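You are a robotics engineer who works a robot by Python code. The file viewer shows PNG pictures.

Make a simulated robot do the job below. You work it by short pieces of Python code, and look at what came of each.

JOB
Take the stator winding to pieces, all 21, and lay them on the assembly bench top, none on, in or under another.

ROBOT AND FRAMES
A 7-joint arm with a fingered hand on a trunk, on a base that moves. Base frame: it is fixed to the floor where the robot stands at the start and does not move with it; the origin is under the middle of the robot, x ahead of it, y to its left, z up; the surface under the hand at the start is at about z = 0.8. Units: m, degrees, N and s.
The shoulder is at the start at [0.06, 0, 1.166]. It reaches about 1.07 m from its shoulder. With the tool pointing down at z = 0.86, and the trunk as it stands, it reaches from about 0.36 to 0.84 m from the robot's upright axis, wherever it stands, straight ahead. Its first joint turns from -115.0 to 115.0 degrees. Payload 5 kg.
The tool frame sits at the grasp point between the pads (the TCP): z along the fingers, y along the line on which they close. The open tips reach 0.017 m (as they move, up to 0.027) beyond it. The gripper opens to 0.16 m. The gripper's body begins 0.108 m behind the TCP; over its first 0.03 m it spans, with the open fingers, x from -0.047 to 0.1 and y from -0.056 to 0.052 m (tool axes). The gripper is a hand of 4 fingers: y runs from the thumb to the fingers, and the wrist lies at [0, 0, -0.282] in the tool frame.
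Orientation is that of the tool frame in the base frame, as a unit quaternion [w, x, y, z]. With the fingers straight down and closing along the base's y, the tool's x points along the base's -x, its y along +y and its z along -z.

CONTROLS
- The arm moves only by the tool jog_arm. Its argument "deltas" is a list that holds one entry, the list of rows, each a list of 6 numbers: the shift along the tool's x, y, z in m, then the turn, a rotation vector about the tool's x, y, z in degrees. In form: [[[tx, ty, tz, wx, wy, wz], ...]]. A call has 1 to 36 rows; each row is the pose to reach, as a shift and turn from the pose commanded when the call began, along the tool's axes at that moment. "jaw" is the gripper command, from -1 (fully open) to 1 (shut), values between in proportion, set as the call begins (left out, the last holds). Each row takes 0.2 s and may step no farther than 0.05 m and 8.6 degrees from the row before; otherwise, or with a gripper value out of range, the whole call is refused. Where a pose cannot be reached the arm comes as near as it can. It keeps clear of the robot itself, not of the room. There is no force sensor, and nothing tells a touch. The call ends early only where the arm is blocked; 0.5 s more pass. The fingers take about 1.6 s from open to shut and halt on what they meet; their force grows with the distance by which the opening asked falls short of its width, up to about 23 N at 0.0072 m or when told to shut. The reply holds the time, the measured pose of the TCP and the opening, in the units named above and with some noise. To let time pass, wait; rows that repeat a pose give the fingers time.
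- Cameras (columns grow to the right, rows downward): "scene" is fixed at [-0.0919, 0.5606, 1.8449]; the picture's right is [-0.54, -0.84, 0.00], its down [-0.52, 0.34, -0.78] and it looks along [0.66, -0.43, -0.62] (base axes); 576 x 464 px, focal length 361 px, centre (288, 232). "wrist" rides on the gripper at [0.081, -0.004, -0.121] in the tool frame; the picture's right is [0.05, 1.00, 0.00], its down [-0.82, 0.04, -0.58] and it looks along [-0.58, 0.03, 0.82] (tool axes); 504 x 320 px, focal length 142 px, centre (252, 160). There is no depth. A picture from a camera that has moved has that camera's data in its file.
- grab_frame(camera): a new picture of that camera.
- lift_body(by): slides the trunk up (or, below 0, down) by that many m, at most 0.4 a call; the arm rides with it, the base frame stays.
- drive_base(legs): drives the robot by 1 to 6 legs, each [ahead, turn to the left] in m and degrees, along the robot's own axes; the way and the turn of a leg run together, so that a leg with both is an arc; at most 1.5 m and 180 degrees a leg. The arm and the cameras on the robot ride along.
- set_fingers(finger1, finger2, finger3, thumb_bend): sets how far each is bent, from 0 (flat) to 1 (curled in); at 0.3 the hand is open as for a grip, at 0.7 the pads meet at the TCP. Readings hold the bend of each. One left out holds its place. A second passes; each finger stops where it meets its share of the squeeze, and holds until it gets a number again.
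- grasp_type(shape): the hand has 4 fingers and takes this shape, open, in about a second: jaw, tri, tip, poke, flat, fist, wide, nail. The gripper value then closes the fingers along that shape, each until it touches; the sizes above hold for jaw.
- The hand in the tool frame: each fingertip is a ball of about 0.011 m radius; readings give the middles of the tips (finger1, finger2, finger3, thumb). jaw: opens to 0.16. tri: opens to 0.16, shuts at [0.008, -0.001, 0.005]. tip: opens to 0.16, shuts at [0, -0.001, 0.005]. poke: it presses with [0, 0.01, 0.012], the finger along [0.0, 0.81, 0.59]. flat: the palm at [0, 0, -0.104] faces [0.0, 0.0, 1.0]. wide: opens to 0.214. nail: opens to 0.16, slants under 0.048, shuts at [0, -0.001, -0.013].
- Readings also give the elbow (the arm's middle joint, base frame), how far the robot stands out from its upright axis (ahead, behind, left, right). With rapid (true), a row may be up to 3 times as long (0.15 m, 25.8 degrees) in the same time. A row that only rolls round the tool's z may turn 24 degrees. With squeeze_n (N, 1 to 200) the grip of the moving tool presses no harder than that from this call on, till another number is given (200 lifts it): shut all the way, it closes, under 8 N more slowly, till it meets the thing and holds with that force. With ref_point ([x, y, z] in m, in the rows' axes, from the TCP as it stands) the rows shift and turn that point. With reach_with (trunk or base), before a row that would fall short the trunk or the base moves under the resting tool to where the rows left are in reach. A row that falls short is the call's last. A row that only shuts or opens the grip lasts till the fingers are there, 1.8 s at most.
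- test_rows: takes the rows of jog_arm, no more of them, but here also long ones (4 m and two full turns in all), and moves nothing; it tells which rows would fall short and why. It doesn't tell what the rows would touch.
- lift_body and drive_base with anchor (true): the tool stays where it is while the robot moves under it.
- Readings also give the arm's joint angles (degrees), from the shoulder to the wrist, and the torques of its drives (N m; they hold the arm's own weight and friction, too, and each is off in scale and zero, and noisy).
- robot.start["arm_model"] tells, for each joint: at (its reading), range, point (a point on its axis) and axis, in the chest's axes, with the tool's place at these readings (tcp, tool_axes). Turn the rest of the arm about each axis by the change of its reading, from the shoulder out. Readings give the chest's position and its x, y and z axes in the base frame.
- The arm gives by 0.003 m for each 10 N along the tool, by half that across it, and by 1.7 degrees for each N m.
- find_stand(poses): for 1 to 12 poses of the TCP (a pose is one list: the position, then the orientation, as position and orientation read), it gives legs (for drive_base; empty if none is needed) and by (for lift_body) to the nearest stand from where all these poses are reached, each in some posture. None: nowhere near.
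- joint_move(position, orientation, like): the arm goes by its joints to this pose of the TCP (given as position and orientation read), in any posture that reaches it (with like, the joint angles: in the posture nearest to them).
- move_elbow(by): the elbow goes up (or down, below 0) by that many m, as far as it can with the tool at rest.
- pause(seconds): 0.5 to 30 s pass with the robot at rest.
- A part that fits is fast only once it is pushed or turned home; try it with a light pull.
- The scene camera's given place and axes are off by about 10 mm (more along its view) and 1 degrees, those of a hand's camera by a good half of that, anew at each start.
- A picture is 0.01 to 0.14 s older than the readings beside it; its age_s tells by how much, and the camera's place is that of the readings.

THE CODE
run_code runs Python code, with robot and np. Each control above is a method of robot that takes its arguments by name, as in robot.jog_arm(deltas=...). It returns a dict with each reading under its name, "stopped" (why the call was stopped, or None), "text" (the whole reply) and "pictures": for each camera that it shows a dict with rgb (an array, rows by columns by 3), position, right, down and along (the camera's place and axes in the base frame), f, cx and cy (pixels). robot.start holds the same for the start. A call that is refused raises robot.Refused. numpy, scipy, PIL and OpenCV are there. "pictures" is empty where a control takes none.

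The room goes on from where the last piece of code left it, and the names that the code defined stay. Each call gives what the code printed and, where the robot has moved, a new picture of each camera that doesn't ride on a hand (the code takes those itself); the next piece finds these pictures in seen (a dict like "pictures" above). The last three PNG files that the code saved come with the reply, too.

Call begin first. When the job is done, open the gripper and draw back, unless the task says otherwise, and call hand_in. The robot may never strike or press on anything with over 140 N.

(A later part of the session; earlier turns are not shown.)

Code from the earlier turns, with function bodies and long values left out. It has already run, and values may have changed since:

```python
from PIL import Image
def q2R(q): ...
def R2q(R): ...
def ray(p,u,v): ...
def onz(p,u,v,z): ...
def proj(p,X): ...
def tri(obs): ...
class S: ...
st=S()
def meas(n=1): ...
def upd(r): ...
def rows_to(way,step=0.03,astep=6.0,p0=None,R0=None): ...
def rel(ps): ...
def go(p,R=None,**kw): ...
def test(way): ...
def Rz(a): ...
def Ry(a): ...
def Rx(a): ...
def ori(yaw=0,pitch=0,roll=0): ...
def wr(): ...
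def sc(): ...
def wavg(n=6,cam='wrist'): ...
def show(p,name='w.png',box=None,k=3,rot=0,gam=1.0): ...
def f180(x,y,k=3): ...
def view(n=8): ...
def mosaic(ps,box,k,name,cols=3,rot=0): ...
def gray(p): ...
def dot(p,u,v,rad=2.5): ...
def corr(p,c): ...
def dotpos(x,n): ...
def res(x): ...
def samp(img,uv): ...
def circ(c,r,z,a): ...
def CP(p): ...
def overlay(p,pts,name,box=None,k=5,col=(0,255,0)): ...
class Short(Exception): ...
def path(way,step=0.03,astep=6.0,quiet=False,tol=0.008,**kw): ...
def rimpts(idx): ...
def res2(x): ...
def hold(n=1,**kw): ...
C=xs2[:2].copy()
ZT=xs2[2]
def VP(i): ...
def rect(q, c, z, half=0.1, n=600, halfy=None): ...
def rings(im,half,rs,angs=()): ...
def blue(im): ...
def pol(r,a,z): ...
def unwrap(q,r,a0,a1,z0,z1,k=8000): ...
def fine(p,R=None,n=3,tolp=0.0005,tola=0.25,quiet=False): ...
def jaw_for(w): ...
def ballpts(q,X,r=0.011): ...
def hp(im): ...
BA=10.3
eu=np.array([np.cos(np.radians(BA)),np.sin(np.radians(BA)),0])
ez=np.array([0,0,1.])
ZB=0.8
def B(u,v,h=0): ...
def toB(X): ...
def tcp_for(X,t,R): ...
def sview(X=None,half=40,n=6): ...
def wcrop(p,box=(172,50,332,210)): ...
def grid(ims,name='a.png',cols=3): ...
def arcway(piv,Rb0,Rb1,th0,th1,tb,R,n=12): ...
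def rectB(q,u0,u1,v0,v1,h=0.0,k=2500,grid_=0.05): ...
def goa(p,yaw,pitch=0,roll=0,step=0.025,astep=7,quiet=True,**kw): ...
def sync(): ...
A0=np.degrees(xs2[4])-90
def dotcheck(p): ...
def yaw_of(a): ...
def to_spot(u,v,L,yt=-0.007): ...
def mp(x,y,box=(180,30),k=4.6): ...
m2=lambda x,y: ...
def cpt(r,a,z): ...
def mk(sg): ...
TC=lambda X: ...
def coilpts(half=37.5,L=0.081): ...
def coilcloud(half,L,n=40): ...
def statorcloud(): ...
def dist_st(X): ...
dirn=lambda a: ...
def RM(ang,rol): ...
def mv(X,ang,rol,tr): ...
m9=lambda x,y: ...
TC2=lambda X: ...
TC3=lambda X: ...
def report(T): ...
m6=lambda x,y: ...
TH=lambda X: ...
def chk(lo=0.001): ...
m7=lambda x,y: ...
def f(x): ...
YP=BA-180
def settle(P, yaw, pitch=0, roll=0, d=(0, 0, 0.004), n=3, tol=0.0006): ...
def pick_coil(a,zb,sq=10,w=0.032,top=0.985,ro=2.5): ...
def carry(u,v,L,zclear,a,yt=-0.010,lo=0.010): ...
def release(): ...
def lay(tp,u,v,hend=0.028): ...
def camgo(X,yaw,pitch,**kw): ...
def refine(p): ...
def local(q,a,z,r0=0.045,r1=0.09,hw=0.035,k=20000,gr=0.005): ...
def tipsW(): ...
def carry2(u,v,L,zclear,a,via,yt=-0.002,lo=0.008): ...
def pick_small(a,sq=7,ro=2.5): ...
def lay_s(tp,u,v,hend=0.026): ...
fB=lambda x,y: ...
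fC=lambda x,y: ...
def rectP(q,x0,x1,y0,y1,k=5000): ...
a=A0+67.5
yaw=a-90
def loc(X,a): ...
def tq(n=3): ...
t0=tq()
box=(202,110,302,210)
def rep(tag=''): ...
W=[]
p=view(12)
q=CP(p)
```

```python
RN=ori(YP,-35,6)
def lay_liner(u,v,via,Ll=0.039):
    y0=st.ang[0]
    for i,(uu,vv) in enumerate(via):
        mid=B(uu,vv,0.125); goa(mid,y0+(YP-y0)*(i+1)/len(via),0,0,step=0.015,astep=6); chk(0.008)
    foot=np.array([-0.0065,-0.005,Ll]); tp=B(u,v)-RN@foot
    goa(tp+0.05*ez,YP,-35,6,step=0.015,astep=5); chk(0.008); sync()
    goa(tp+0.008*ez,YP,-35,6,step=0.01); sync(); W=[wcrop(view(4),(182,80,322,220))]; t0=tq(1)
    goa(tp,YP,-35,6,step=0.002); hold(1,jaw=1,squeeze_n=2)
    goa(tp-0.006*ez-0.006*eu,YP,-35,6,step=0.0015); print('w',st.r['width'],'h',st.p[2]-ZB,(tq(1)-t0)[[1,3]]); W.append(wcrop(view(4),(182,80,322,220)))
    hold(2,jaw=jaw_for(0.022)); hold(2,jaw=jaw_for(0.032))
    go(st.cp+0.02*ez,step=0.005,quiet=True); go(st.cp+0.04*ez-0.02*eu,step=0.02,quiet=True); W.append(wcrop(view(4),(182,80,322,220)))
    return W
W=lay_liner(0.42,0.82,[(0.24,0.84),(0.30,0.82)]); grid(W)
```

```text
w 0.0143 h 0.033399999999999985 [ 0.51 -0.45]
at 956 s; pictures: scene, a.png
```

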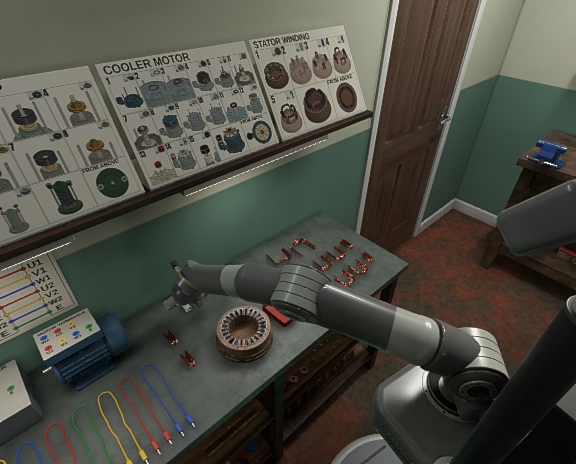

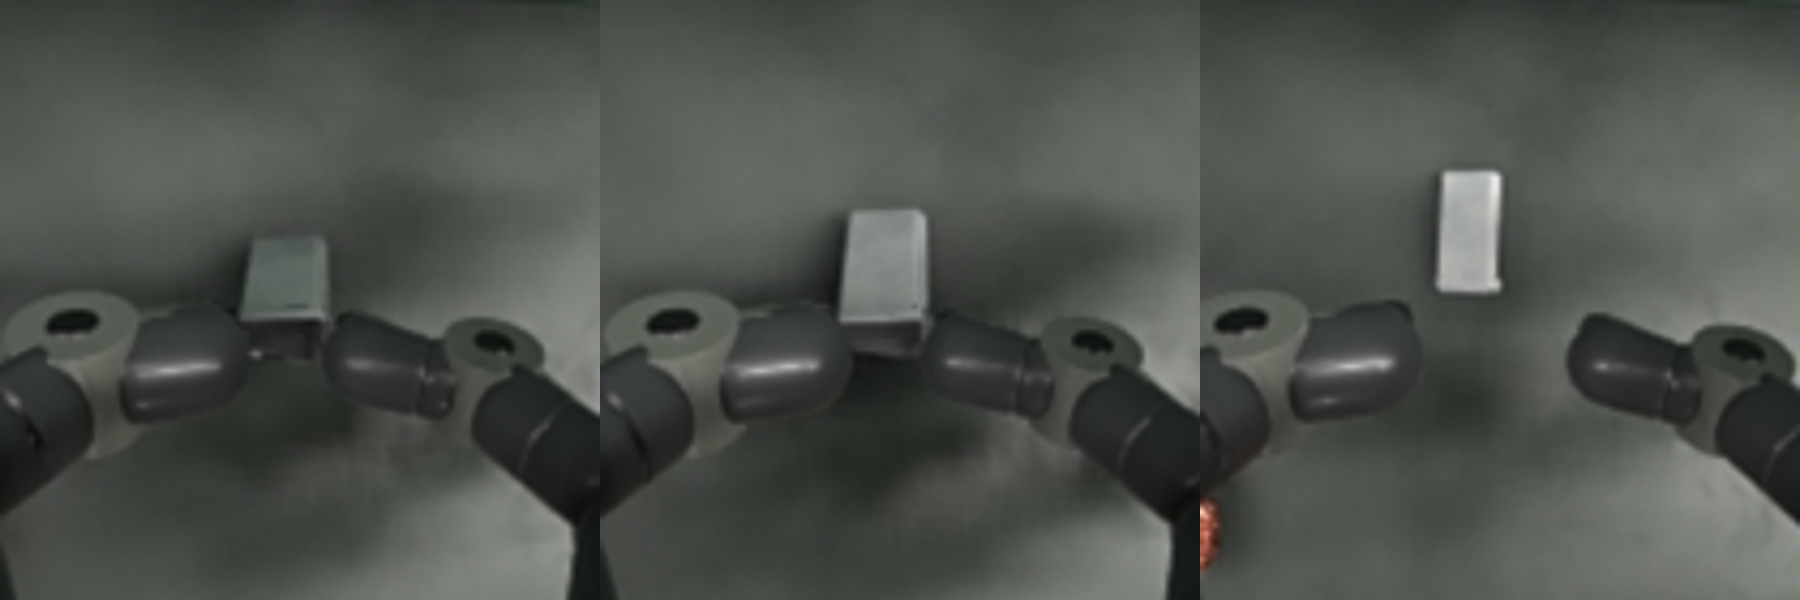

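```python
def pick_liner(a_,sq=5,ro=0,rr=0.066):
    global a,t0
    a=a_; yaw=(a-90+250)%360-250
    if st.ang[1]!=0: goa(np.r_[B(0.25,toB(st.cp)[1])[:2],0.93],st.ang[0],0,0,step=0.025)
    hold(2,jaw=jaw_for(0.024),squeeze_n=200)
    goa(pol(rr,a,0.92),yaw,0,ro,step=0.03,astep=8); sync()
    goa(pol(rr,a,0.885),yaw,0,ro,step=0.012); sync(); p=view(); print('dots',dotcheck(p),st.r['joint angles'])
    print('err',settle(pol(rr,a,0.867),yaw,0,ro,n=4,tol=0.0009)); t0=tq(2); h0=st.p[2]-ZT
    go(st.cp-(h0+0.0025)*ez,step=0.0015,quiet=True); rep('down')
    for i in range(3):
        if st.p[2]-ZT<0.0002 and (tq(2)-t0)[1]>0.7: break
        go(st.cp-0.001*ez,quiet=True); rep('down')
    bx=(202,110,302,210)
    hold(4,jaw=1,squeeze_n=sq); W=[wcrop(view(4),bx)]; rep('shut')
    for i in range(3):
        go(st.cp+0.003*ez,step=0.0015,quiet=True); rep('up')
    if st.r['width']<0.009: W.append(wcrop(view(4),bx)); grid(W); raise Short('no liner')
    go(st.cp+0.015*ez,step=0.002,quiet=True); rep('up'); W.append(wcrop(view(4),bx))
    if st.r['width']<0.009: grid(W); raise Short('no liner')
    go(np.r_[st.cp[:2],ZT+0.06],step=0.0025,quiet=True); rep('up'); W.append(wcrop(view(4),bx)); chk(0.008)
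    return W
W=pick_liner(A0+22.5); grid(W)
```

```text
dots [(50, [-1.0, -0.2]), (140, [-0.9, -0.0]), (230, [-1.0, 0.4])] [-21.5, 52.1, 14.8, 76.8, -30.9, 61.7, -49.0]
err [ 0.3 -0.6 -0.4]
down w 23.9 tcp h -1.2 [[88.3, 0.9, 10.4], [42.3, -0.1, 12.7]] [-0.1 -0.2]
down w 24.0 tcp h -1.6 [[88.5, 0.8, 10.0], [42.6, -0.1, 12.3]] [ 0.7 -0.2]
down w 24.4 tcp h -2.7 [[88.3, -0.8, 8.9], [40.4, -0.6, 11.0]] [2.2 0.3]
shut w 15.8 tcp h -3.2 [[83.1, -0.0, 9.5], [44.1, -0.7, 11.0]] [2.4 0.3]
up w 15.5 tcp h 0.1 [[83.2, -0.9, 12.8], [45.0, -0.4, 13.7]] [-0.7 -0.4]
up w 15.1 tcp h 2.1 [[82.6, -0.8, 14.8], [44.4, -0.3, 15.7]] [ 0.2 -1. ]
up w 15.1 tcp h 6.2 [[82.8, -0.7, 18.9], [44.6, -0.2, 19.8]] [-1.  -1.1]
up w 13.9 tcp h 19.7 [[81.8, -0.4, 32.4], [43.6, 0.1, 33.3]] [ 0.7 -1.1]
up w 13.9 tcp h 59.7 [[83.8, -1.1, 72.4], [45.6, -0.6, 73.3]] [ 0.9 -1. ]
at 989 s; pictures: scene, a.png
```

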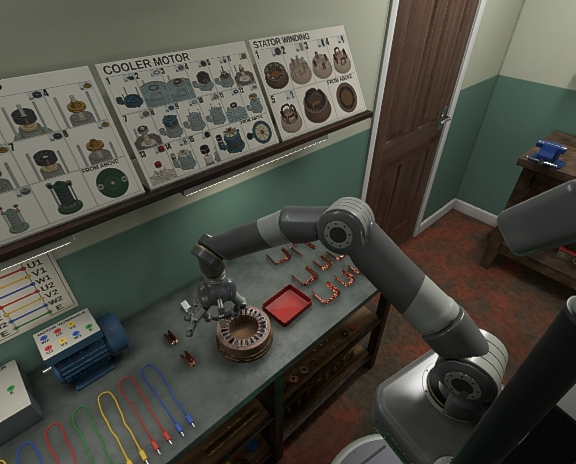

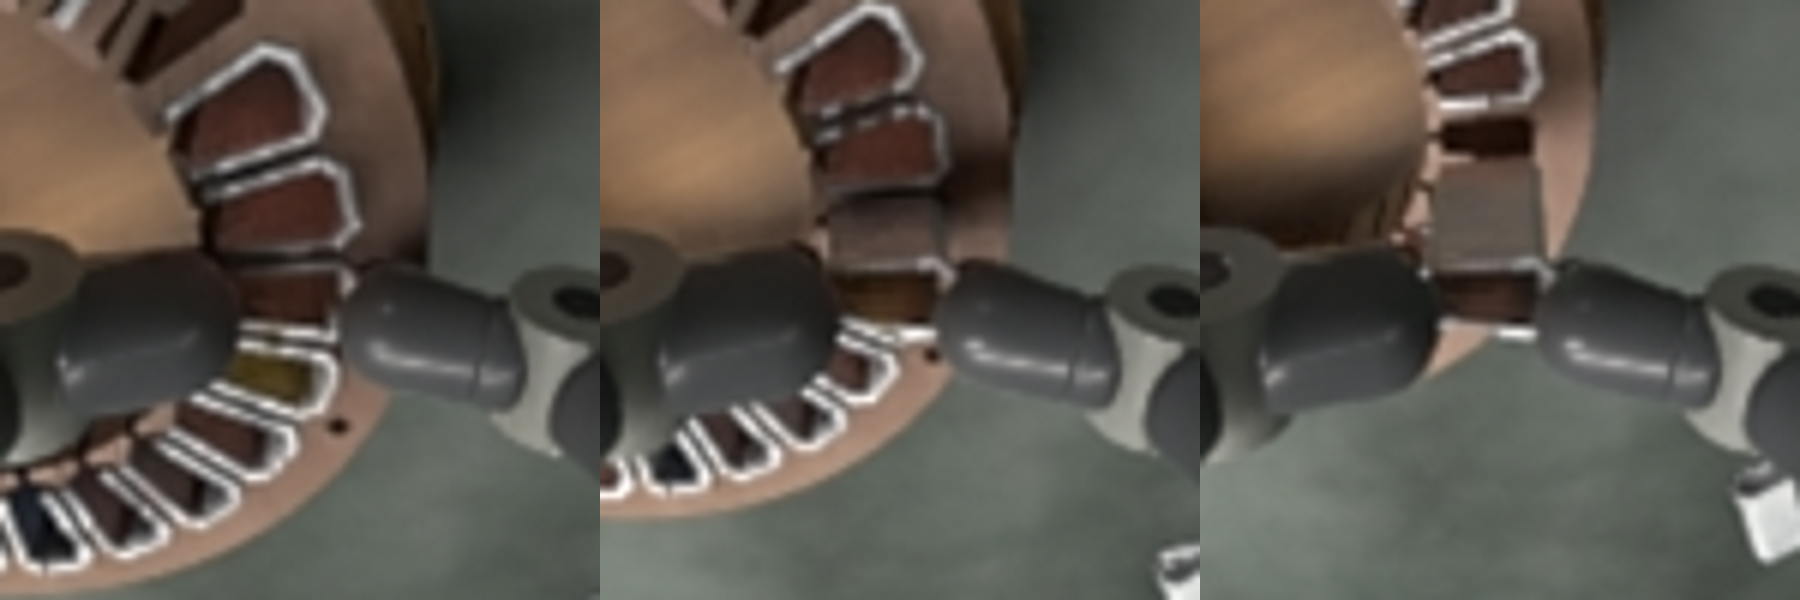

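```python
W=lay_liner(0.42,0.77,[(0.25,0.82),(0.30,0.78)])
W2=pick_liner(A0-22.5); grid([W[2],W2[1],W2[2]])
```

```text
w 0.0148 h 0.030200000000000005 [1.22 0.02]
dots [(50, [-0.8, 0.5]), (140, [0.7, 0.7])] [-21.9, 54.8, 8.4, 70.4, -26.0, 65.1, -13.1]
err [0.1 0.7 0.6]
down w 24.1 tcp h -2.5 [[88.1, -1.9, 8.8], [42.8, -1.5, 12.0]] [1.4 1.2]
shut w 15.4 tcp h -2.4 [[83.2, -2.1, 8.9], [45.2, -2.8, 11.4]] [1.4 1.5]
up w 14.7 tcp h -0.4 [[82.9, -0.7, 10.9], [44.9, -1.4, 13.4]] [-0.1 -0.1]
up w 14.6 tcp h 2.7 [[83.3, -1.4, 14.0], [45.3, -2.1, 16.5]] [-0.1  0.6]
up w 14.5 tcp h 5.2 [[82.2, -1.4, 16.5], [44.2, -2.1, 19.0]] [0.2 0.4]
up w 14.4 tcp h 20.8 [[83.4, 0.5, 32.1], [45.4, -0.2, 34.6]] [-0.3 -0.1]
up w 14.4 tcp h 59.2 [[82.2, -0.4, 70.5], [44.2, -1.1, 73.0]] [ 0.2 -0.2]
at 1037 s; pictures: scene, a.png
```

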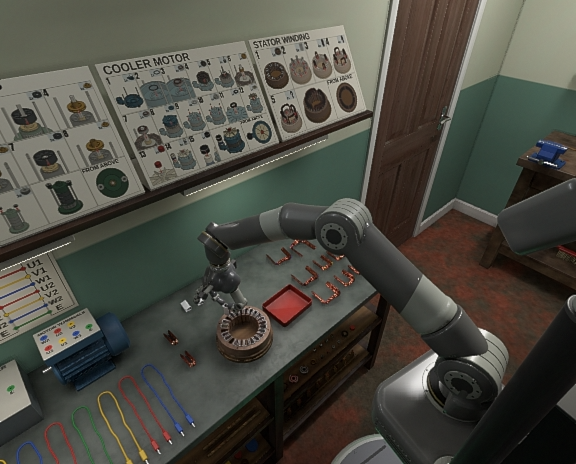

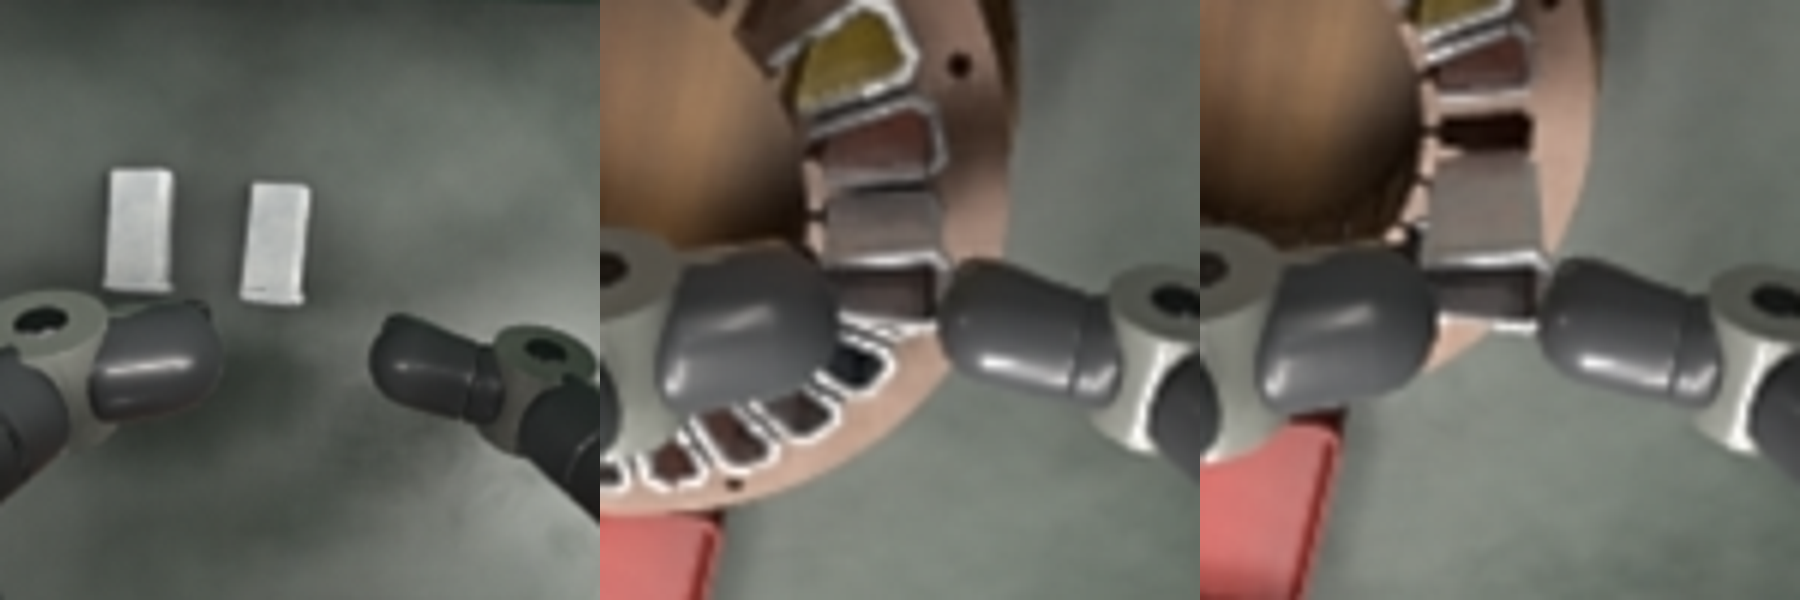

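```python
W=lay_liner(0.42,0.72,[(0.29,0.74)])
W2=pick_liner(A0+292.5); grid([W[2],W2[1],W2[2]])
```

```text
w 0.0147 h 0.029200000000000004 [-0.51 -0.35]
dots [(50, [-0.8, 0.1]), (140, [0.4, -0.0]), (320, [-0.7, 0.5])] [-21.3, 51.7, 2.2, 75.8, -18.8, 61.5, 25.5]
err [-0.6  0.4  0.2]
down w 23.2 tcp h -2.4 [[87.6, 2.3, 10.7], [40.2, 1.1, 11.0]] [1.7 1.3]
shut w 19.3 tcp h -2.4 [[83.2, 1.7, 10.7], [40.5, 0.5, 11.7]] [1.9 1.8]
up w 18.6 tcp h -1.4 [[82.4, 1.6, 11.3], [40.6, 0.1, 12.7]] [-0.7 -0.4]
up w 15.4 tcp h 1.0 [[82.4, 2.2, 13.0], [44.8, 1.1, 15.6]] [-0.1  0.6]
up w 15.1 tcp h 2.9 [[83.2, 0.3, 14.9], [44.2, -0.2, 17.4]] [0.1 1.1]
up w 14.7 tcp h 20.3 [[82.4, 1.1, 32.4], [44.4, -0.2, 34.9]] [-0.6  0.8]
up w 14.7 tcp h 57.6 [[81.7, 1.3, 69.7], [43.7, 0.0, 72.2]] [-0.1 -1. ]
at 1084 s; pictures: scene, a.png
```

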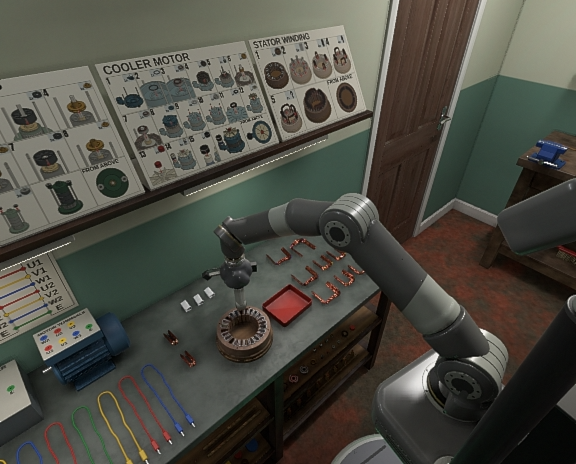

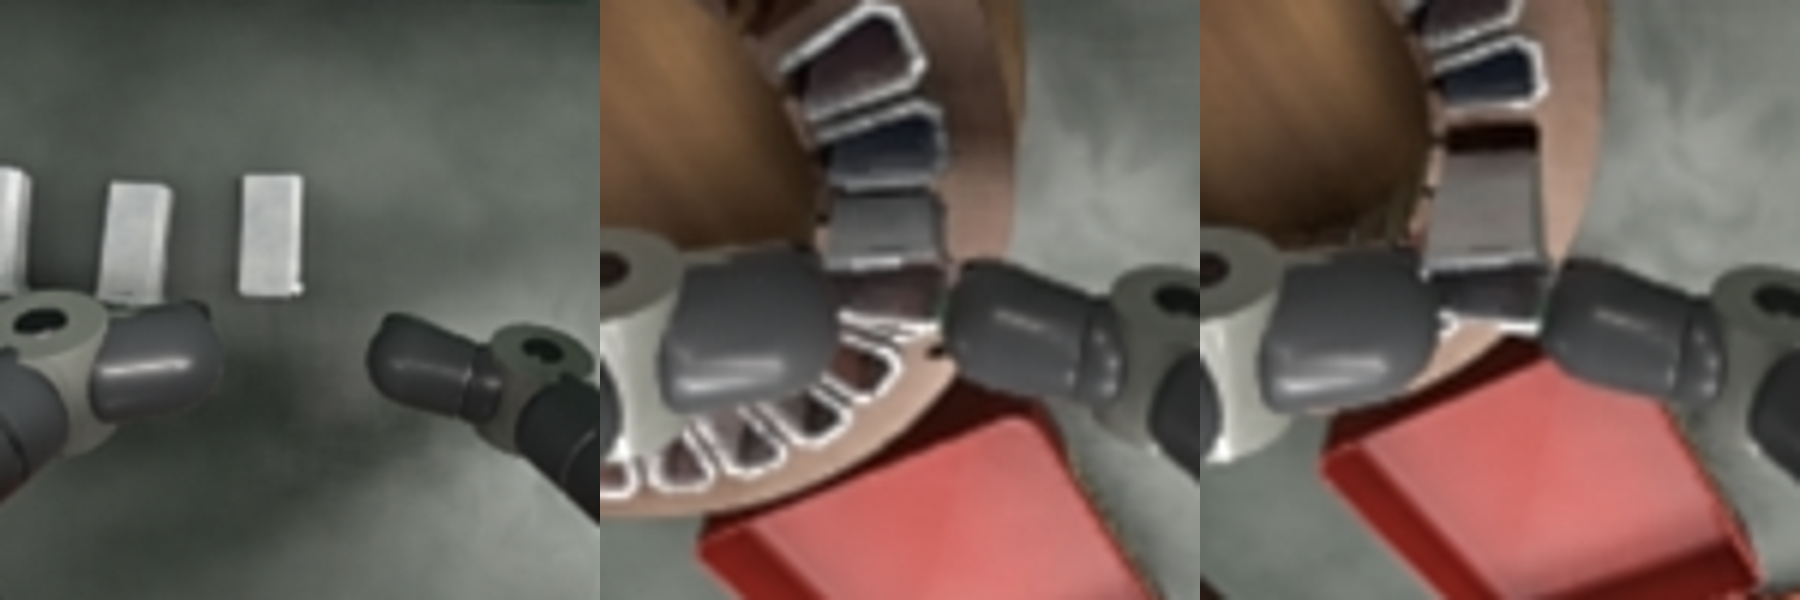

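```python
W=lay_liner(0.42,0.67,[(0.29,0.69)])
W2=pick_liner(A0+247.5); grid([W[2],W2[1],W2[2]])
```

```text
w 0.0148 h 0.029899999999999927 [ 0.29 -0.59]
dots [(50, [0.2, 1.0]), (320, [0.2, 0.8])] [-23.7, 45.9, -4.6, 87.2, -9.9, 55.3, 65.6]
err [ 0.7 -0.4  2. ]
down w 24.5 tcp h -1.3 [[90.3, -0.2, 10.3], [42.0, 0.1, 12.8]] [1.  0.7]
shut w 16.1 tcp h -2.9 [[83.6, 0.2, 8.8], [44.2, -0.2, 11.2]] [1.6 0.9]
up w 15.4 tcp h -0.4 [[82.0, -0.2, 11.3], [42.6, -0.5, 13.7]] [0.3 0.7]
up w 15.3 tcp h 3.2 [[84.6, 0.4, 14.9], [45.2, 0.0, 17.3]] [-0.  -0.1]
up w 15.3 tcp h 5.5 [[84.3, 0.6, 17.2], [44.9, 0.2, 19.6]] [-0.7 -1.1]
up w 14.7 tcp h 22.3 [[84.6, -1.1, 34.0], [45.2, -1.5, 36.4]] [0.  0.4]
up w 14.9 tcp h 60.5 [[82.6, 0.1, 72.2], [43.2, -0.3, 74.6]] [ 1.4 -0.2]
at 1132 s; pictures: scene, a.png
```

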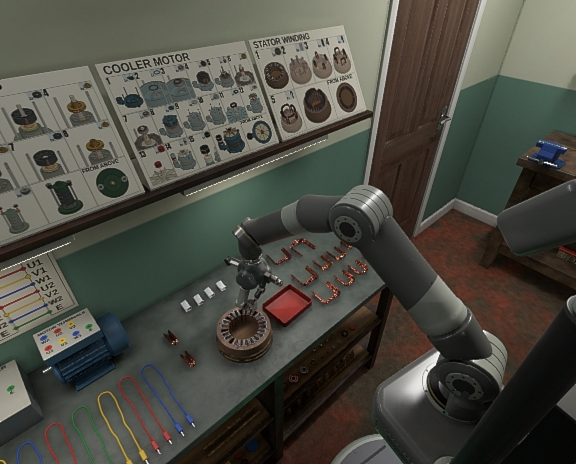

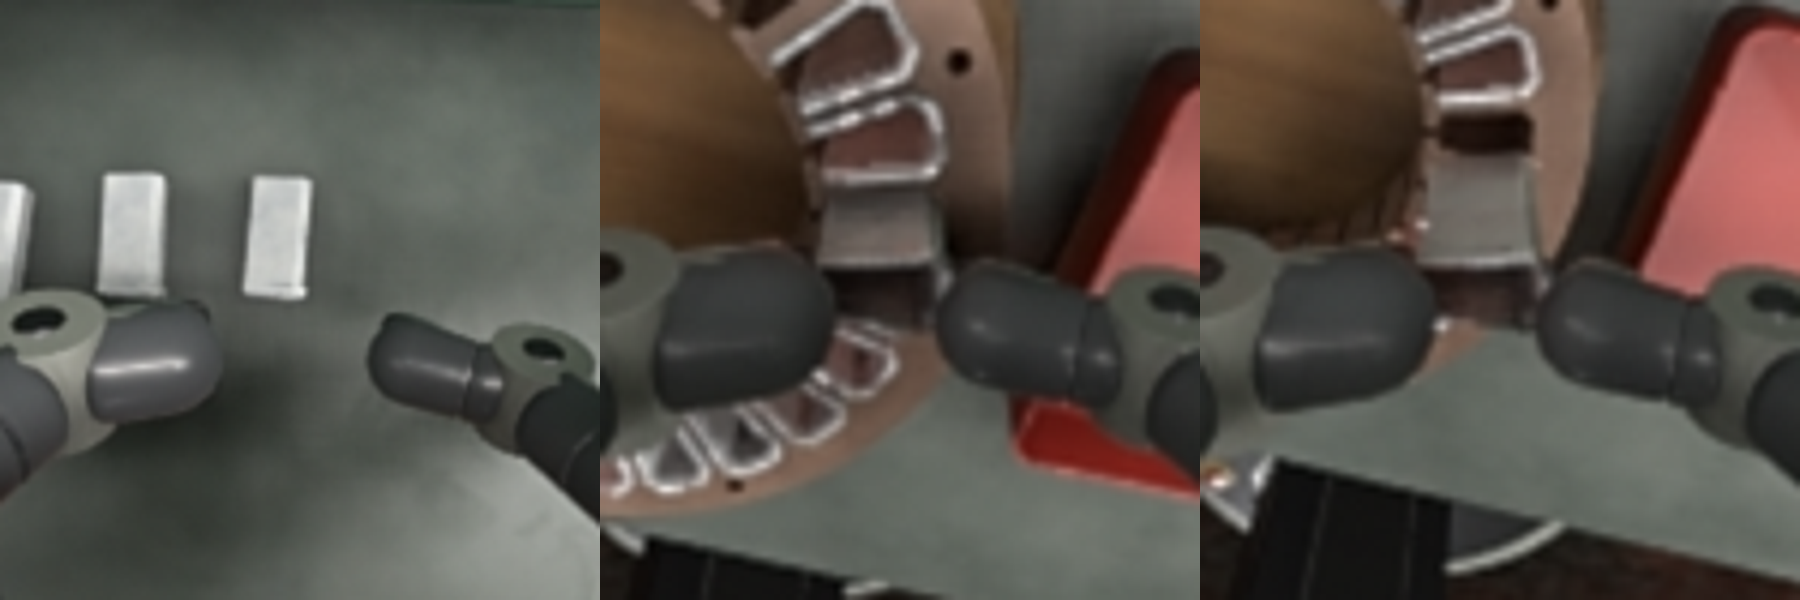

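```python
W=lay_liner(0.42,0.62,[(0.20,0.645),(0.29,0.63)])
W2=pick_liner(A0+202.5); grid([W[2],W2[1],W2[2]])
```

```text
w 0.0153 h 0.031099999999999905 [1.7  0.55]
dots [(50, [0.1, 0.6]), (230, [0.9, 0.7]), (320, [0.1, 1.0])] [-33.2, 41.5, -14.9, 98.1, 1.9, 49.3, 106.0]
err [-1.1  1.1 -0.4]
down w 23.8 tcp h -1.2 [[88.3, 0.6, 10.8], [41.1, 0.3, 11.9]] [1.1 1.5]
shut w 15.7 tcp h -1.7 [[82.7, 0.9, 10.2], [45.3, 0.8, 11.5]] [1.2 1. ]
up w 15.3 tcp h -0.2 [[82.4, 0.7, 11.7], [45.0, 0.7, 13.0]] [-0.7  0.9]
up w 15.3 tcp h 3.5 [[83.5, -0.1, 15.4], [46.1, -0.1, 16.7]] [-0.3  0.8]
up w 15.3 tcp h 5.7 [[82.5, -0.1, 17.6], [45.1, -0.1, 18.9]] [0.4 0.4]
up w 15.2 tcp h 20.8 [[82.8, 0.4, 32.7], [45.4, 0.3, 34.0]] [0.1 0.1]
up w 15.1 tcp h 59.8 [[83.6, 0.2, 71.7], [46.2, 0.1, 73.0]] [ 1.  -0.3]
at 1180 s; pictures: scene, a.png
```

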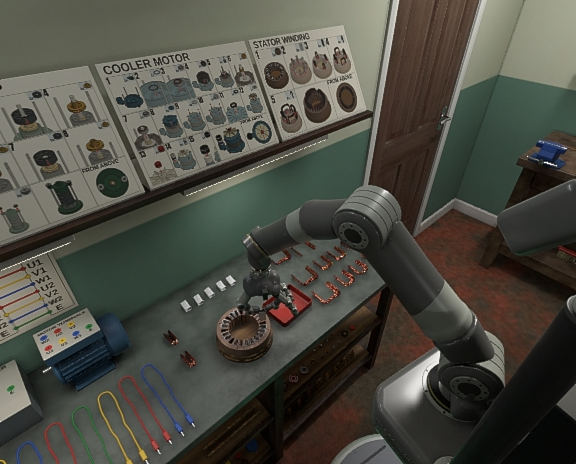

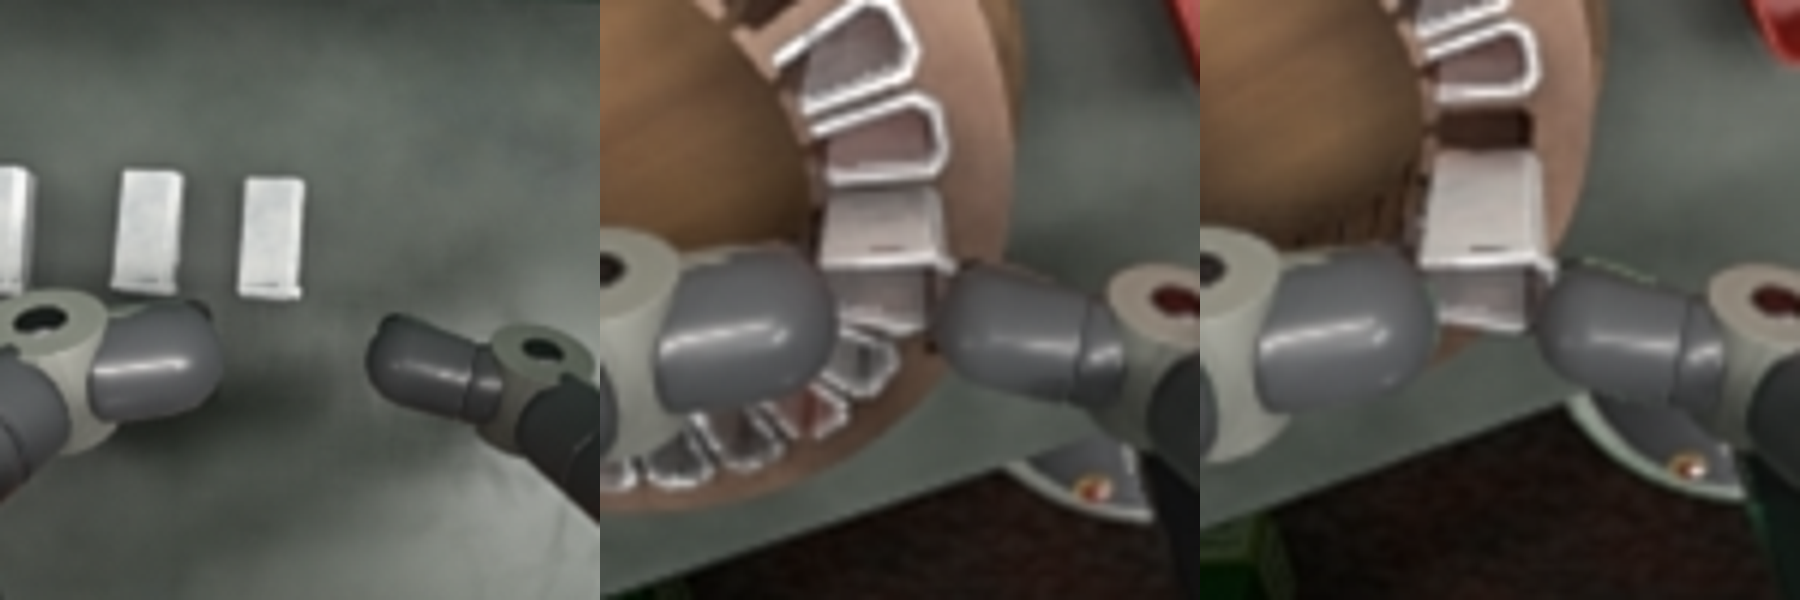

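```python
W=lay_liner(0.345,0.69,[(0.13,0.645),(0.25,0.65)])
W2=pick_liner(A0+157.5); grid([W[2],W2[1],W2[2]])
```

```text
w 0.0148 h 0.02959999999999996 [ 0.02 -0.87]
dots [(230, [0.8, -0.3]), (320, [0.7, -0.5])] [-46.1, 40.8, -25.2, 102.9, 11.9, 48.5, 147.9]
err [-1.2  0.2 -0.1]
down w 24.8 tcp h -1.9 [[89.4, -2.1, 9.9], [43.1, -1.2, 12.2]] [0.1 0.2]
down w 24.2 tcp h -1.9 [[89.8, -2.3, 9.9], [43.5, -1.4, 12.2]] [ 2.1 -0.3]
shut w 15.9 tcp h -2.2 [[84.0, -1.2, 9.7], [45.8, -2.1, 12.7]] [1.4 1. ]
up w 15.1 tcp h -1.3 [[82.3, -2.2, 10.6], [43.6, -2.8, 13.1]] [0.3 0.4]
up w 15.0 tcp h 1.4 [[82.0, -0.9, 13.3], [44.2, -1.8, 15.2]] [-0.6  0.3]
up w 13.5 tcp h 5.6 [[81.3, -1.3, 17.9], [44.4, -1.3, 18.7]] [ 0.7 -0.4]
up w 13.4 tcp h 21.1 [[82.3, -1.2, 33.4], [45.4, -1.2, 34.2]] [-0.3 -0.3]
up w 13.1 tcp h 61.3 [[79.8, -1.6, 73.6], [42.9, -1.7, 74.4]] [ 1.5 -0.9]
at 1231 s; pictures: scene, a.png
```

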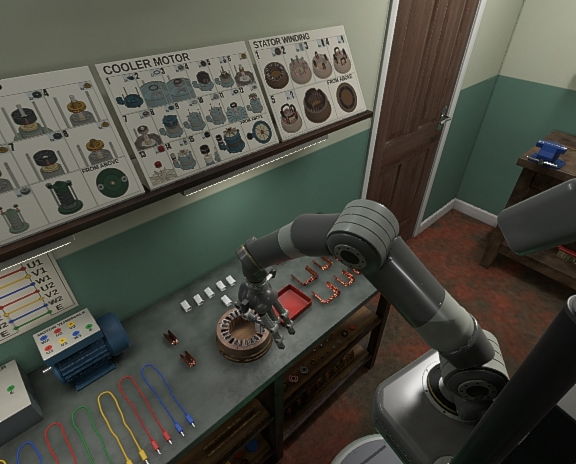

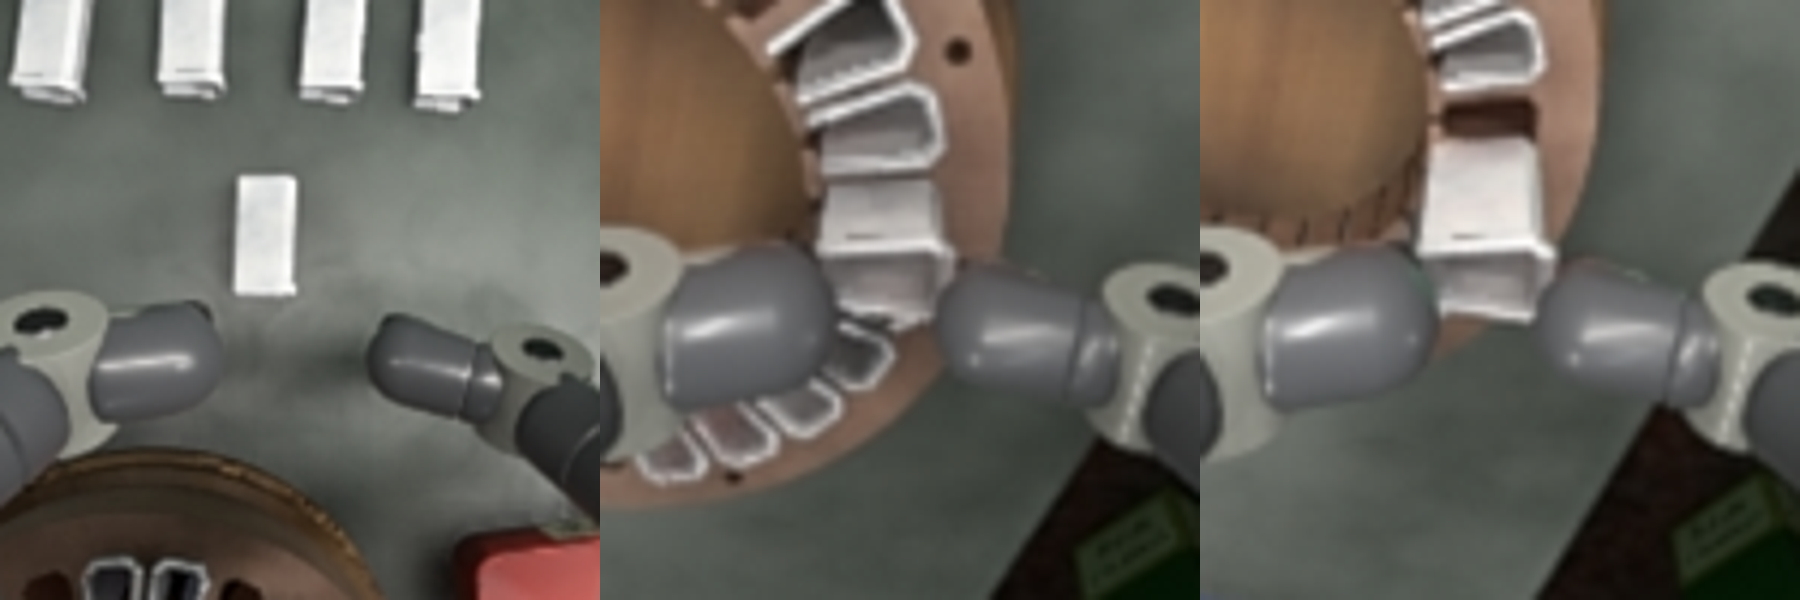

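```python
W=lay_liner(0.345,0.635,[(0.11,0.66),(0.17,0.635),(0.25,0.635)])
W2=pick_liner(A0+112.5); grid([W[2],W2[1],W2[2]])
```

```text
w 0.0138 h 0.030999999999999917 [-0.31  1.  ]
dots [(140, [0.5, 0.5]), (230, [0.6, 0.1]), (320, [0.5, 0.2])] [-1.9, 48.1, 40.0, 97.9, -54.4, 57.2, -118.1]
err [0.7 0.1 0.5]
down w 24.6 tcp h -2.8 [[89.9, 0.6, 9.5], [42.3, 0.7, 11.3]] [ 1.1 -0.3]
shut w 15.4 tcp h -2.1 [[83.6, -0.3, 9.9], [44.8, -0.9, 12.1]] [1.4 1. ]
up w 14.7 tcp h -0.7 [[83.0, 0.1, 11.3], [44.2, -0.5, 13.5]] [-0.5 -0.3]
up w 14.8 tcp h 3.5 [[82.6, 0.7, 15.5], [43.8, 0.1, 17.7]] [ 0.1 -0.4]
up w 14.8 tcp h 6.4 [[84.5, -0.9, 18.4], [45.7, -1.5, 20.6]] [-0.2 -0.5]
up w 14.9 tcp h 20.6 [[82.7, -0.0, 32.6], [43.9, -0.6, 34.8]] [-0.2 -1. ]
up w 14.9 tcp h 59.9 [[83.2, 0.7, 71.4], [45.9, 0.2, 73.4]] [ 0.6 -1.4]
at 1282 s; pictures: scene, a.png
```

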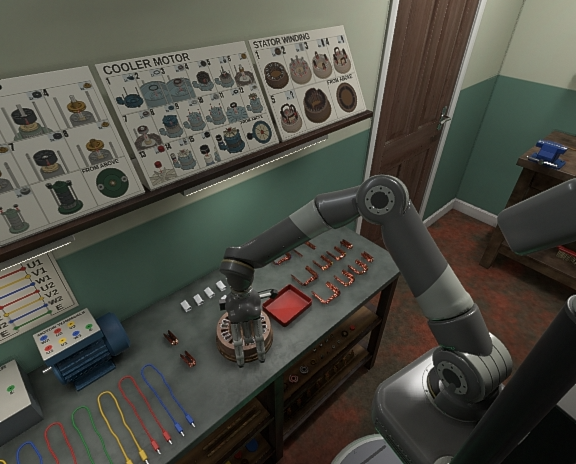

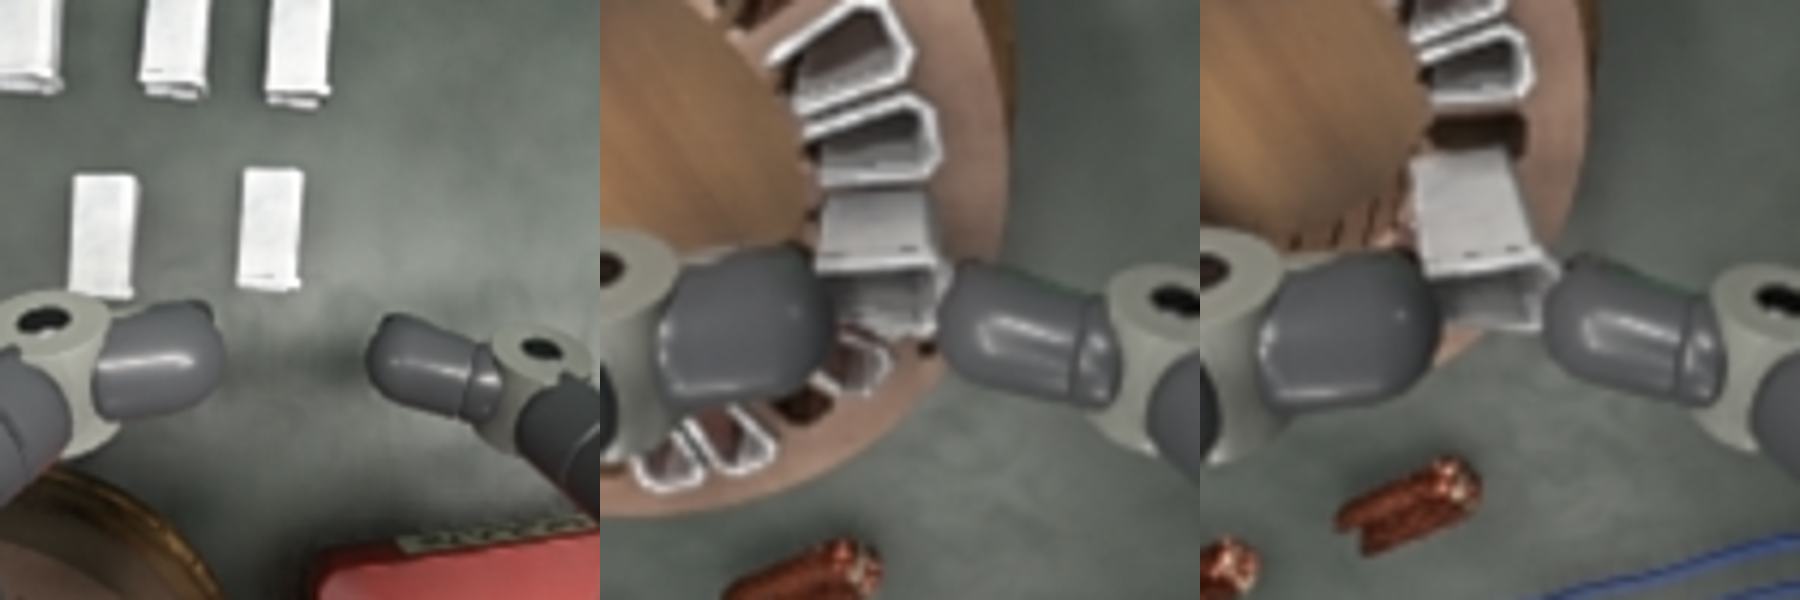

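```python
yaw=st.ang[0]; bx=(182,80,322,220)
goa(B(0.105,0.82,0.125),yaw,0,0,step=0.006); chk(0.008)
goa(B(0.10,0.885,0.115),yaw,0,0,step=0.008); chk(0.008)
goa(B(0.10,0.89,0.08),yaw,-10,2,step=0.008,astep=3); chk(0.008)
Rn=ori(yaw,-35,6); tp=B(0.09,0.87)-Rn@np.array([-0.0065,-0.010,0.040]); back=dirn(yaw); print(toB(tp))
goa(tp+0.025*ez,yaw,-35,6,step=0.008,astep=3); chk(0.008); sync()
goa(tp+0.006*ez,yaw,-35,6,step=0.005); sync(); W=[wcrop(view(4),bx)]
goa(tp,yaw,-35,6,step=0.002); hold(1,jaw=1,squeeze_n=2)
goa(tp-0.005*ez+0.005*back,yaw,-35,6,step=0.0015); print(st.r['width'],st.p[2]-ZB); W.append(wcrop(view(4),bx))
hold(2,jaw=jaw_for(0.022)); hold(2,jaw=jaw_for(0.032))
go(st.cp+0.02*ez,step=0.005,quiet=True); go(st.cp+0.06*ez,step=0.02,quiet=True); W.append(wcrop(view(4),bx)); grid(W)
```

```text
[0.0935 0.8887 0.0372]
0.0136 0.03069999999999995
at 1302 s; pictures: scene, a.png
```

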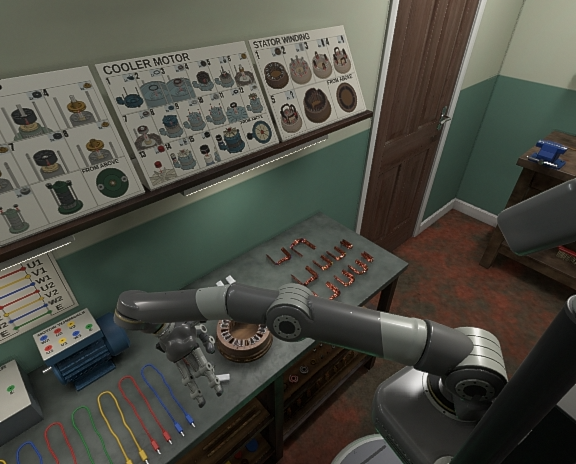

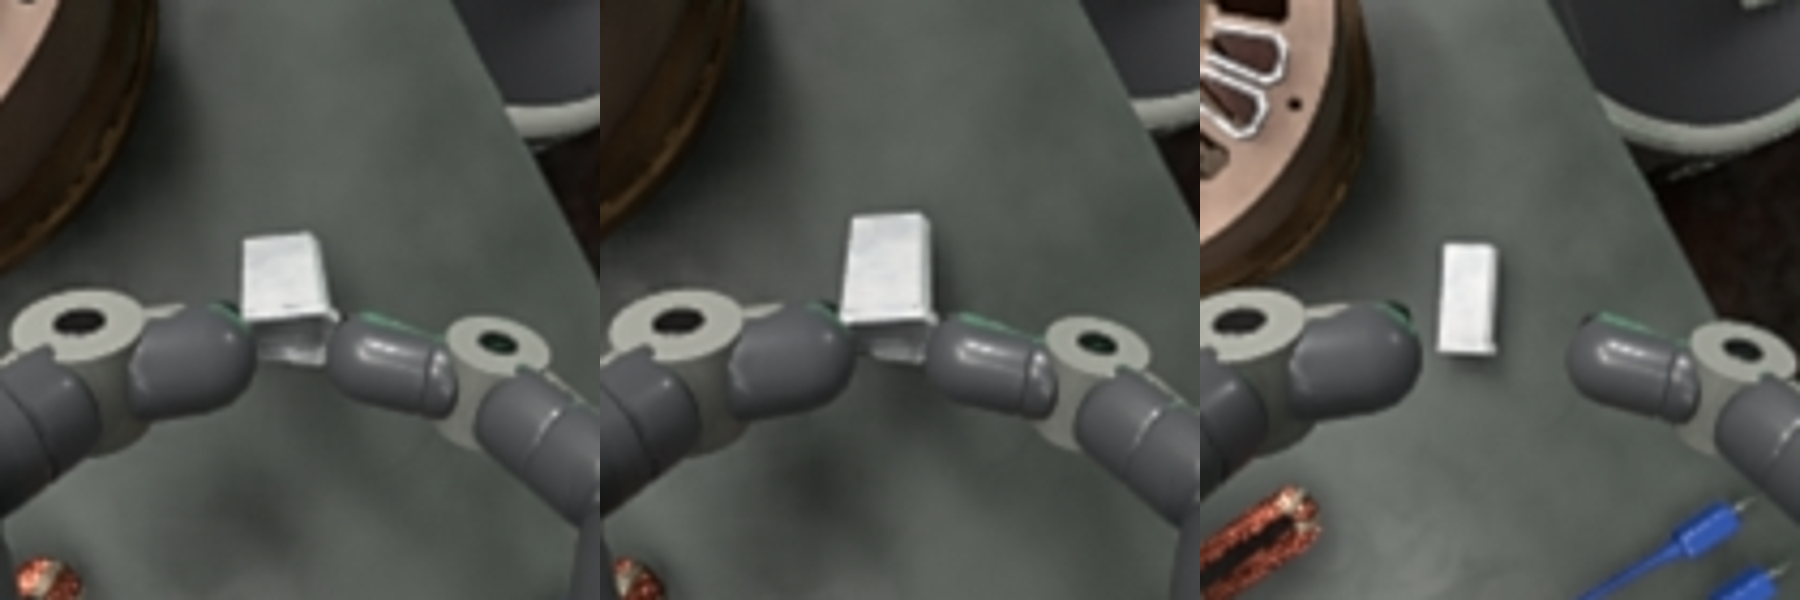

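```python
goa(B(0.12,0.85,0.17),45,0,0)
upd(robot.grasp_type(shape='wide')); hold(1,jaw=-1,squeeze_n=200)
goa(B(0.19,0.76,0.17),BA,0,0); pL=view(10); print(dotcheck(pL))
goa(B(0.19,0.27,0.17),BA,0,0); pR=view(10)
Image.fromarray(rectB(CP(pL),0.0,0.5,0.47,1.07,0.008,2200,0.1)).save('a.png')
Image.fromarray(rectB(CP(pR),0.0,0.5,-0.02,0.56,0.008,2200,0.1)).save('b.png')
Image.fromarray(rect(CP(pL),C,0.8655,0.1,700)).save('c.png')
```

```text
[(140, [0.7, -0.3]), (230, [0.8, 0.5])]
at 1313 s; pictures: scene, a.png, b.png, c.png
```

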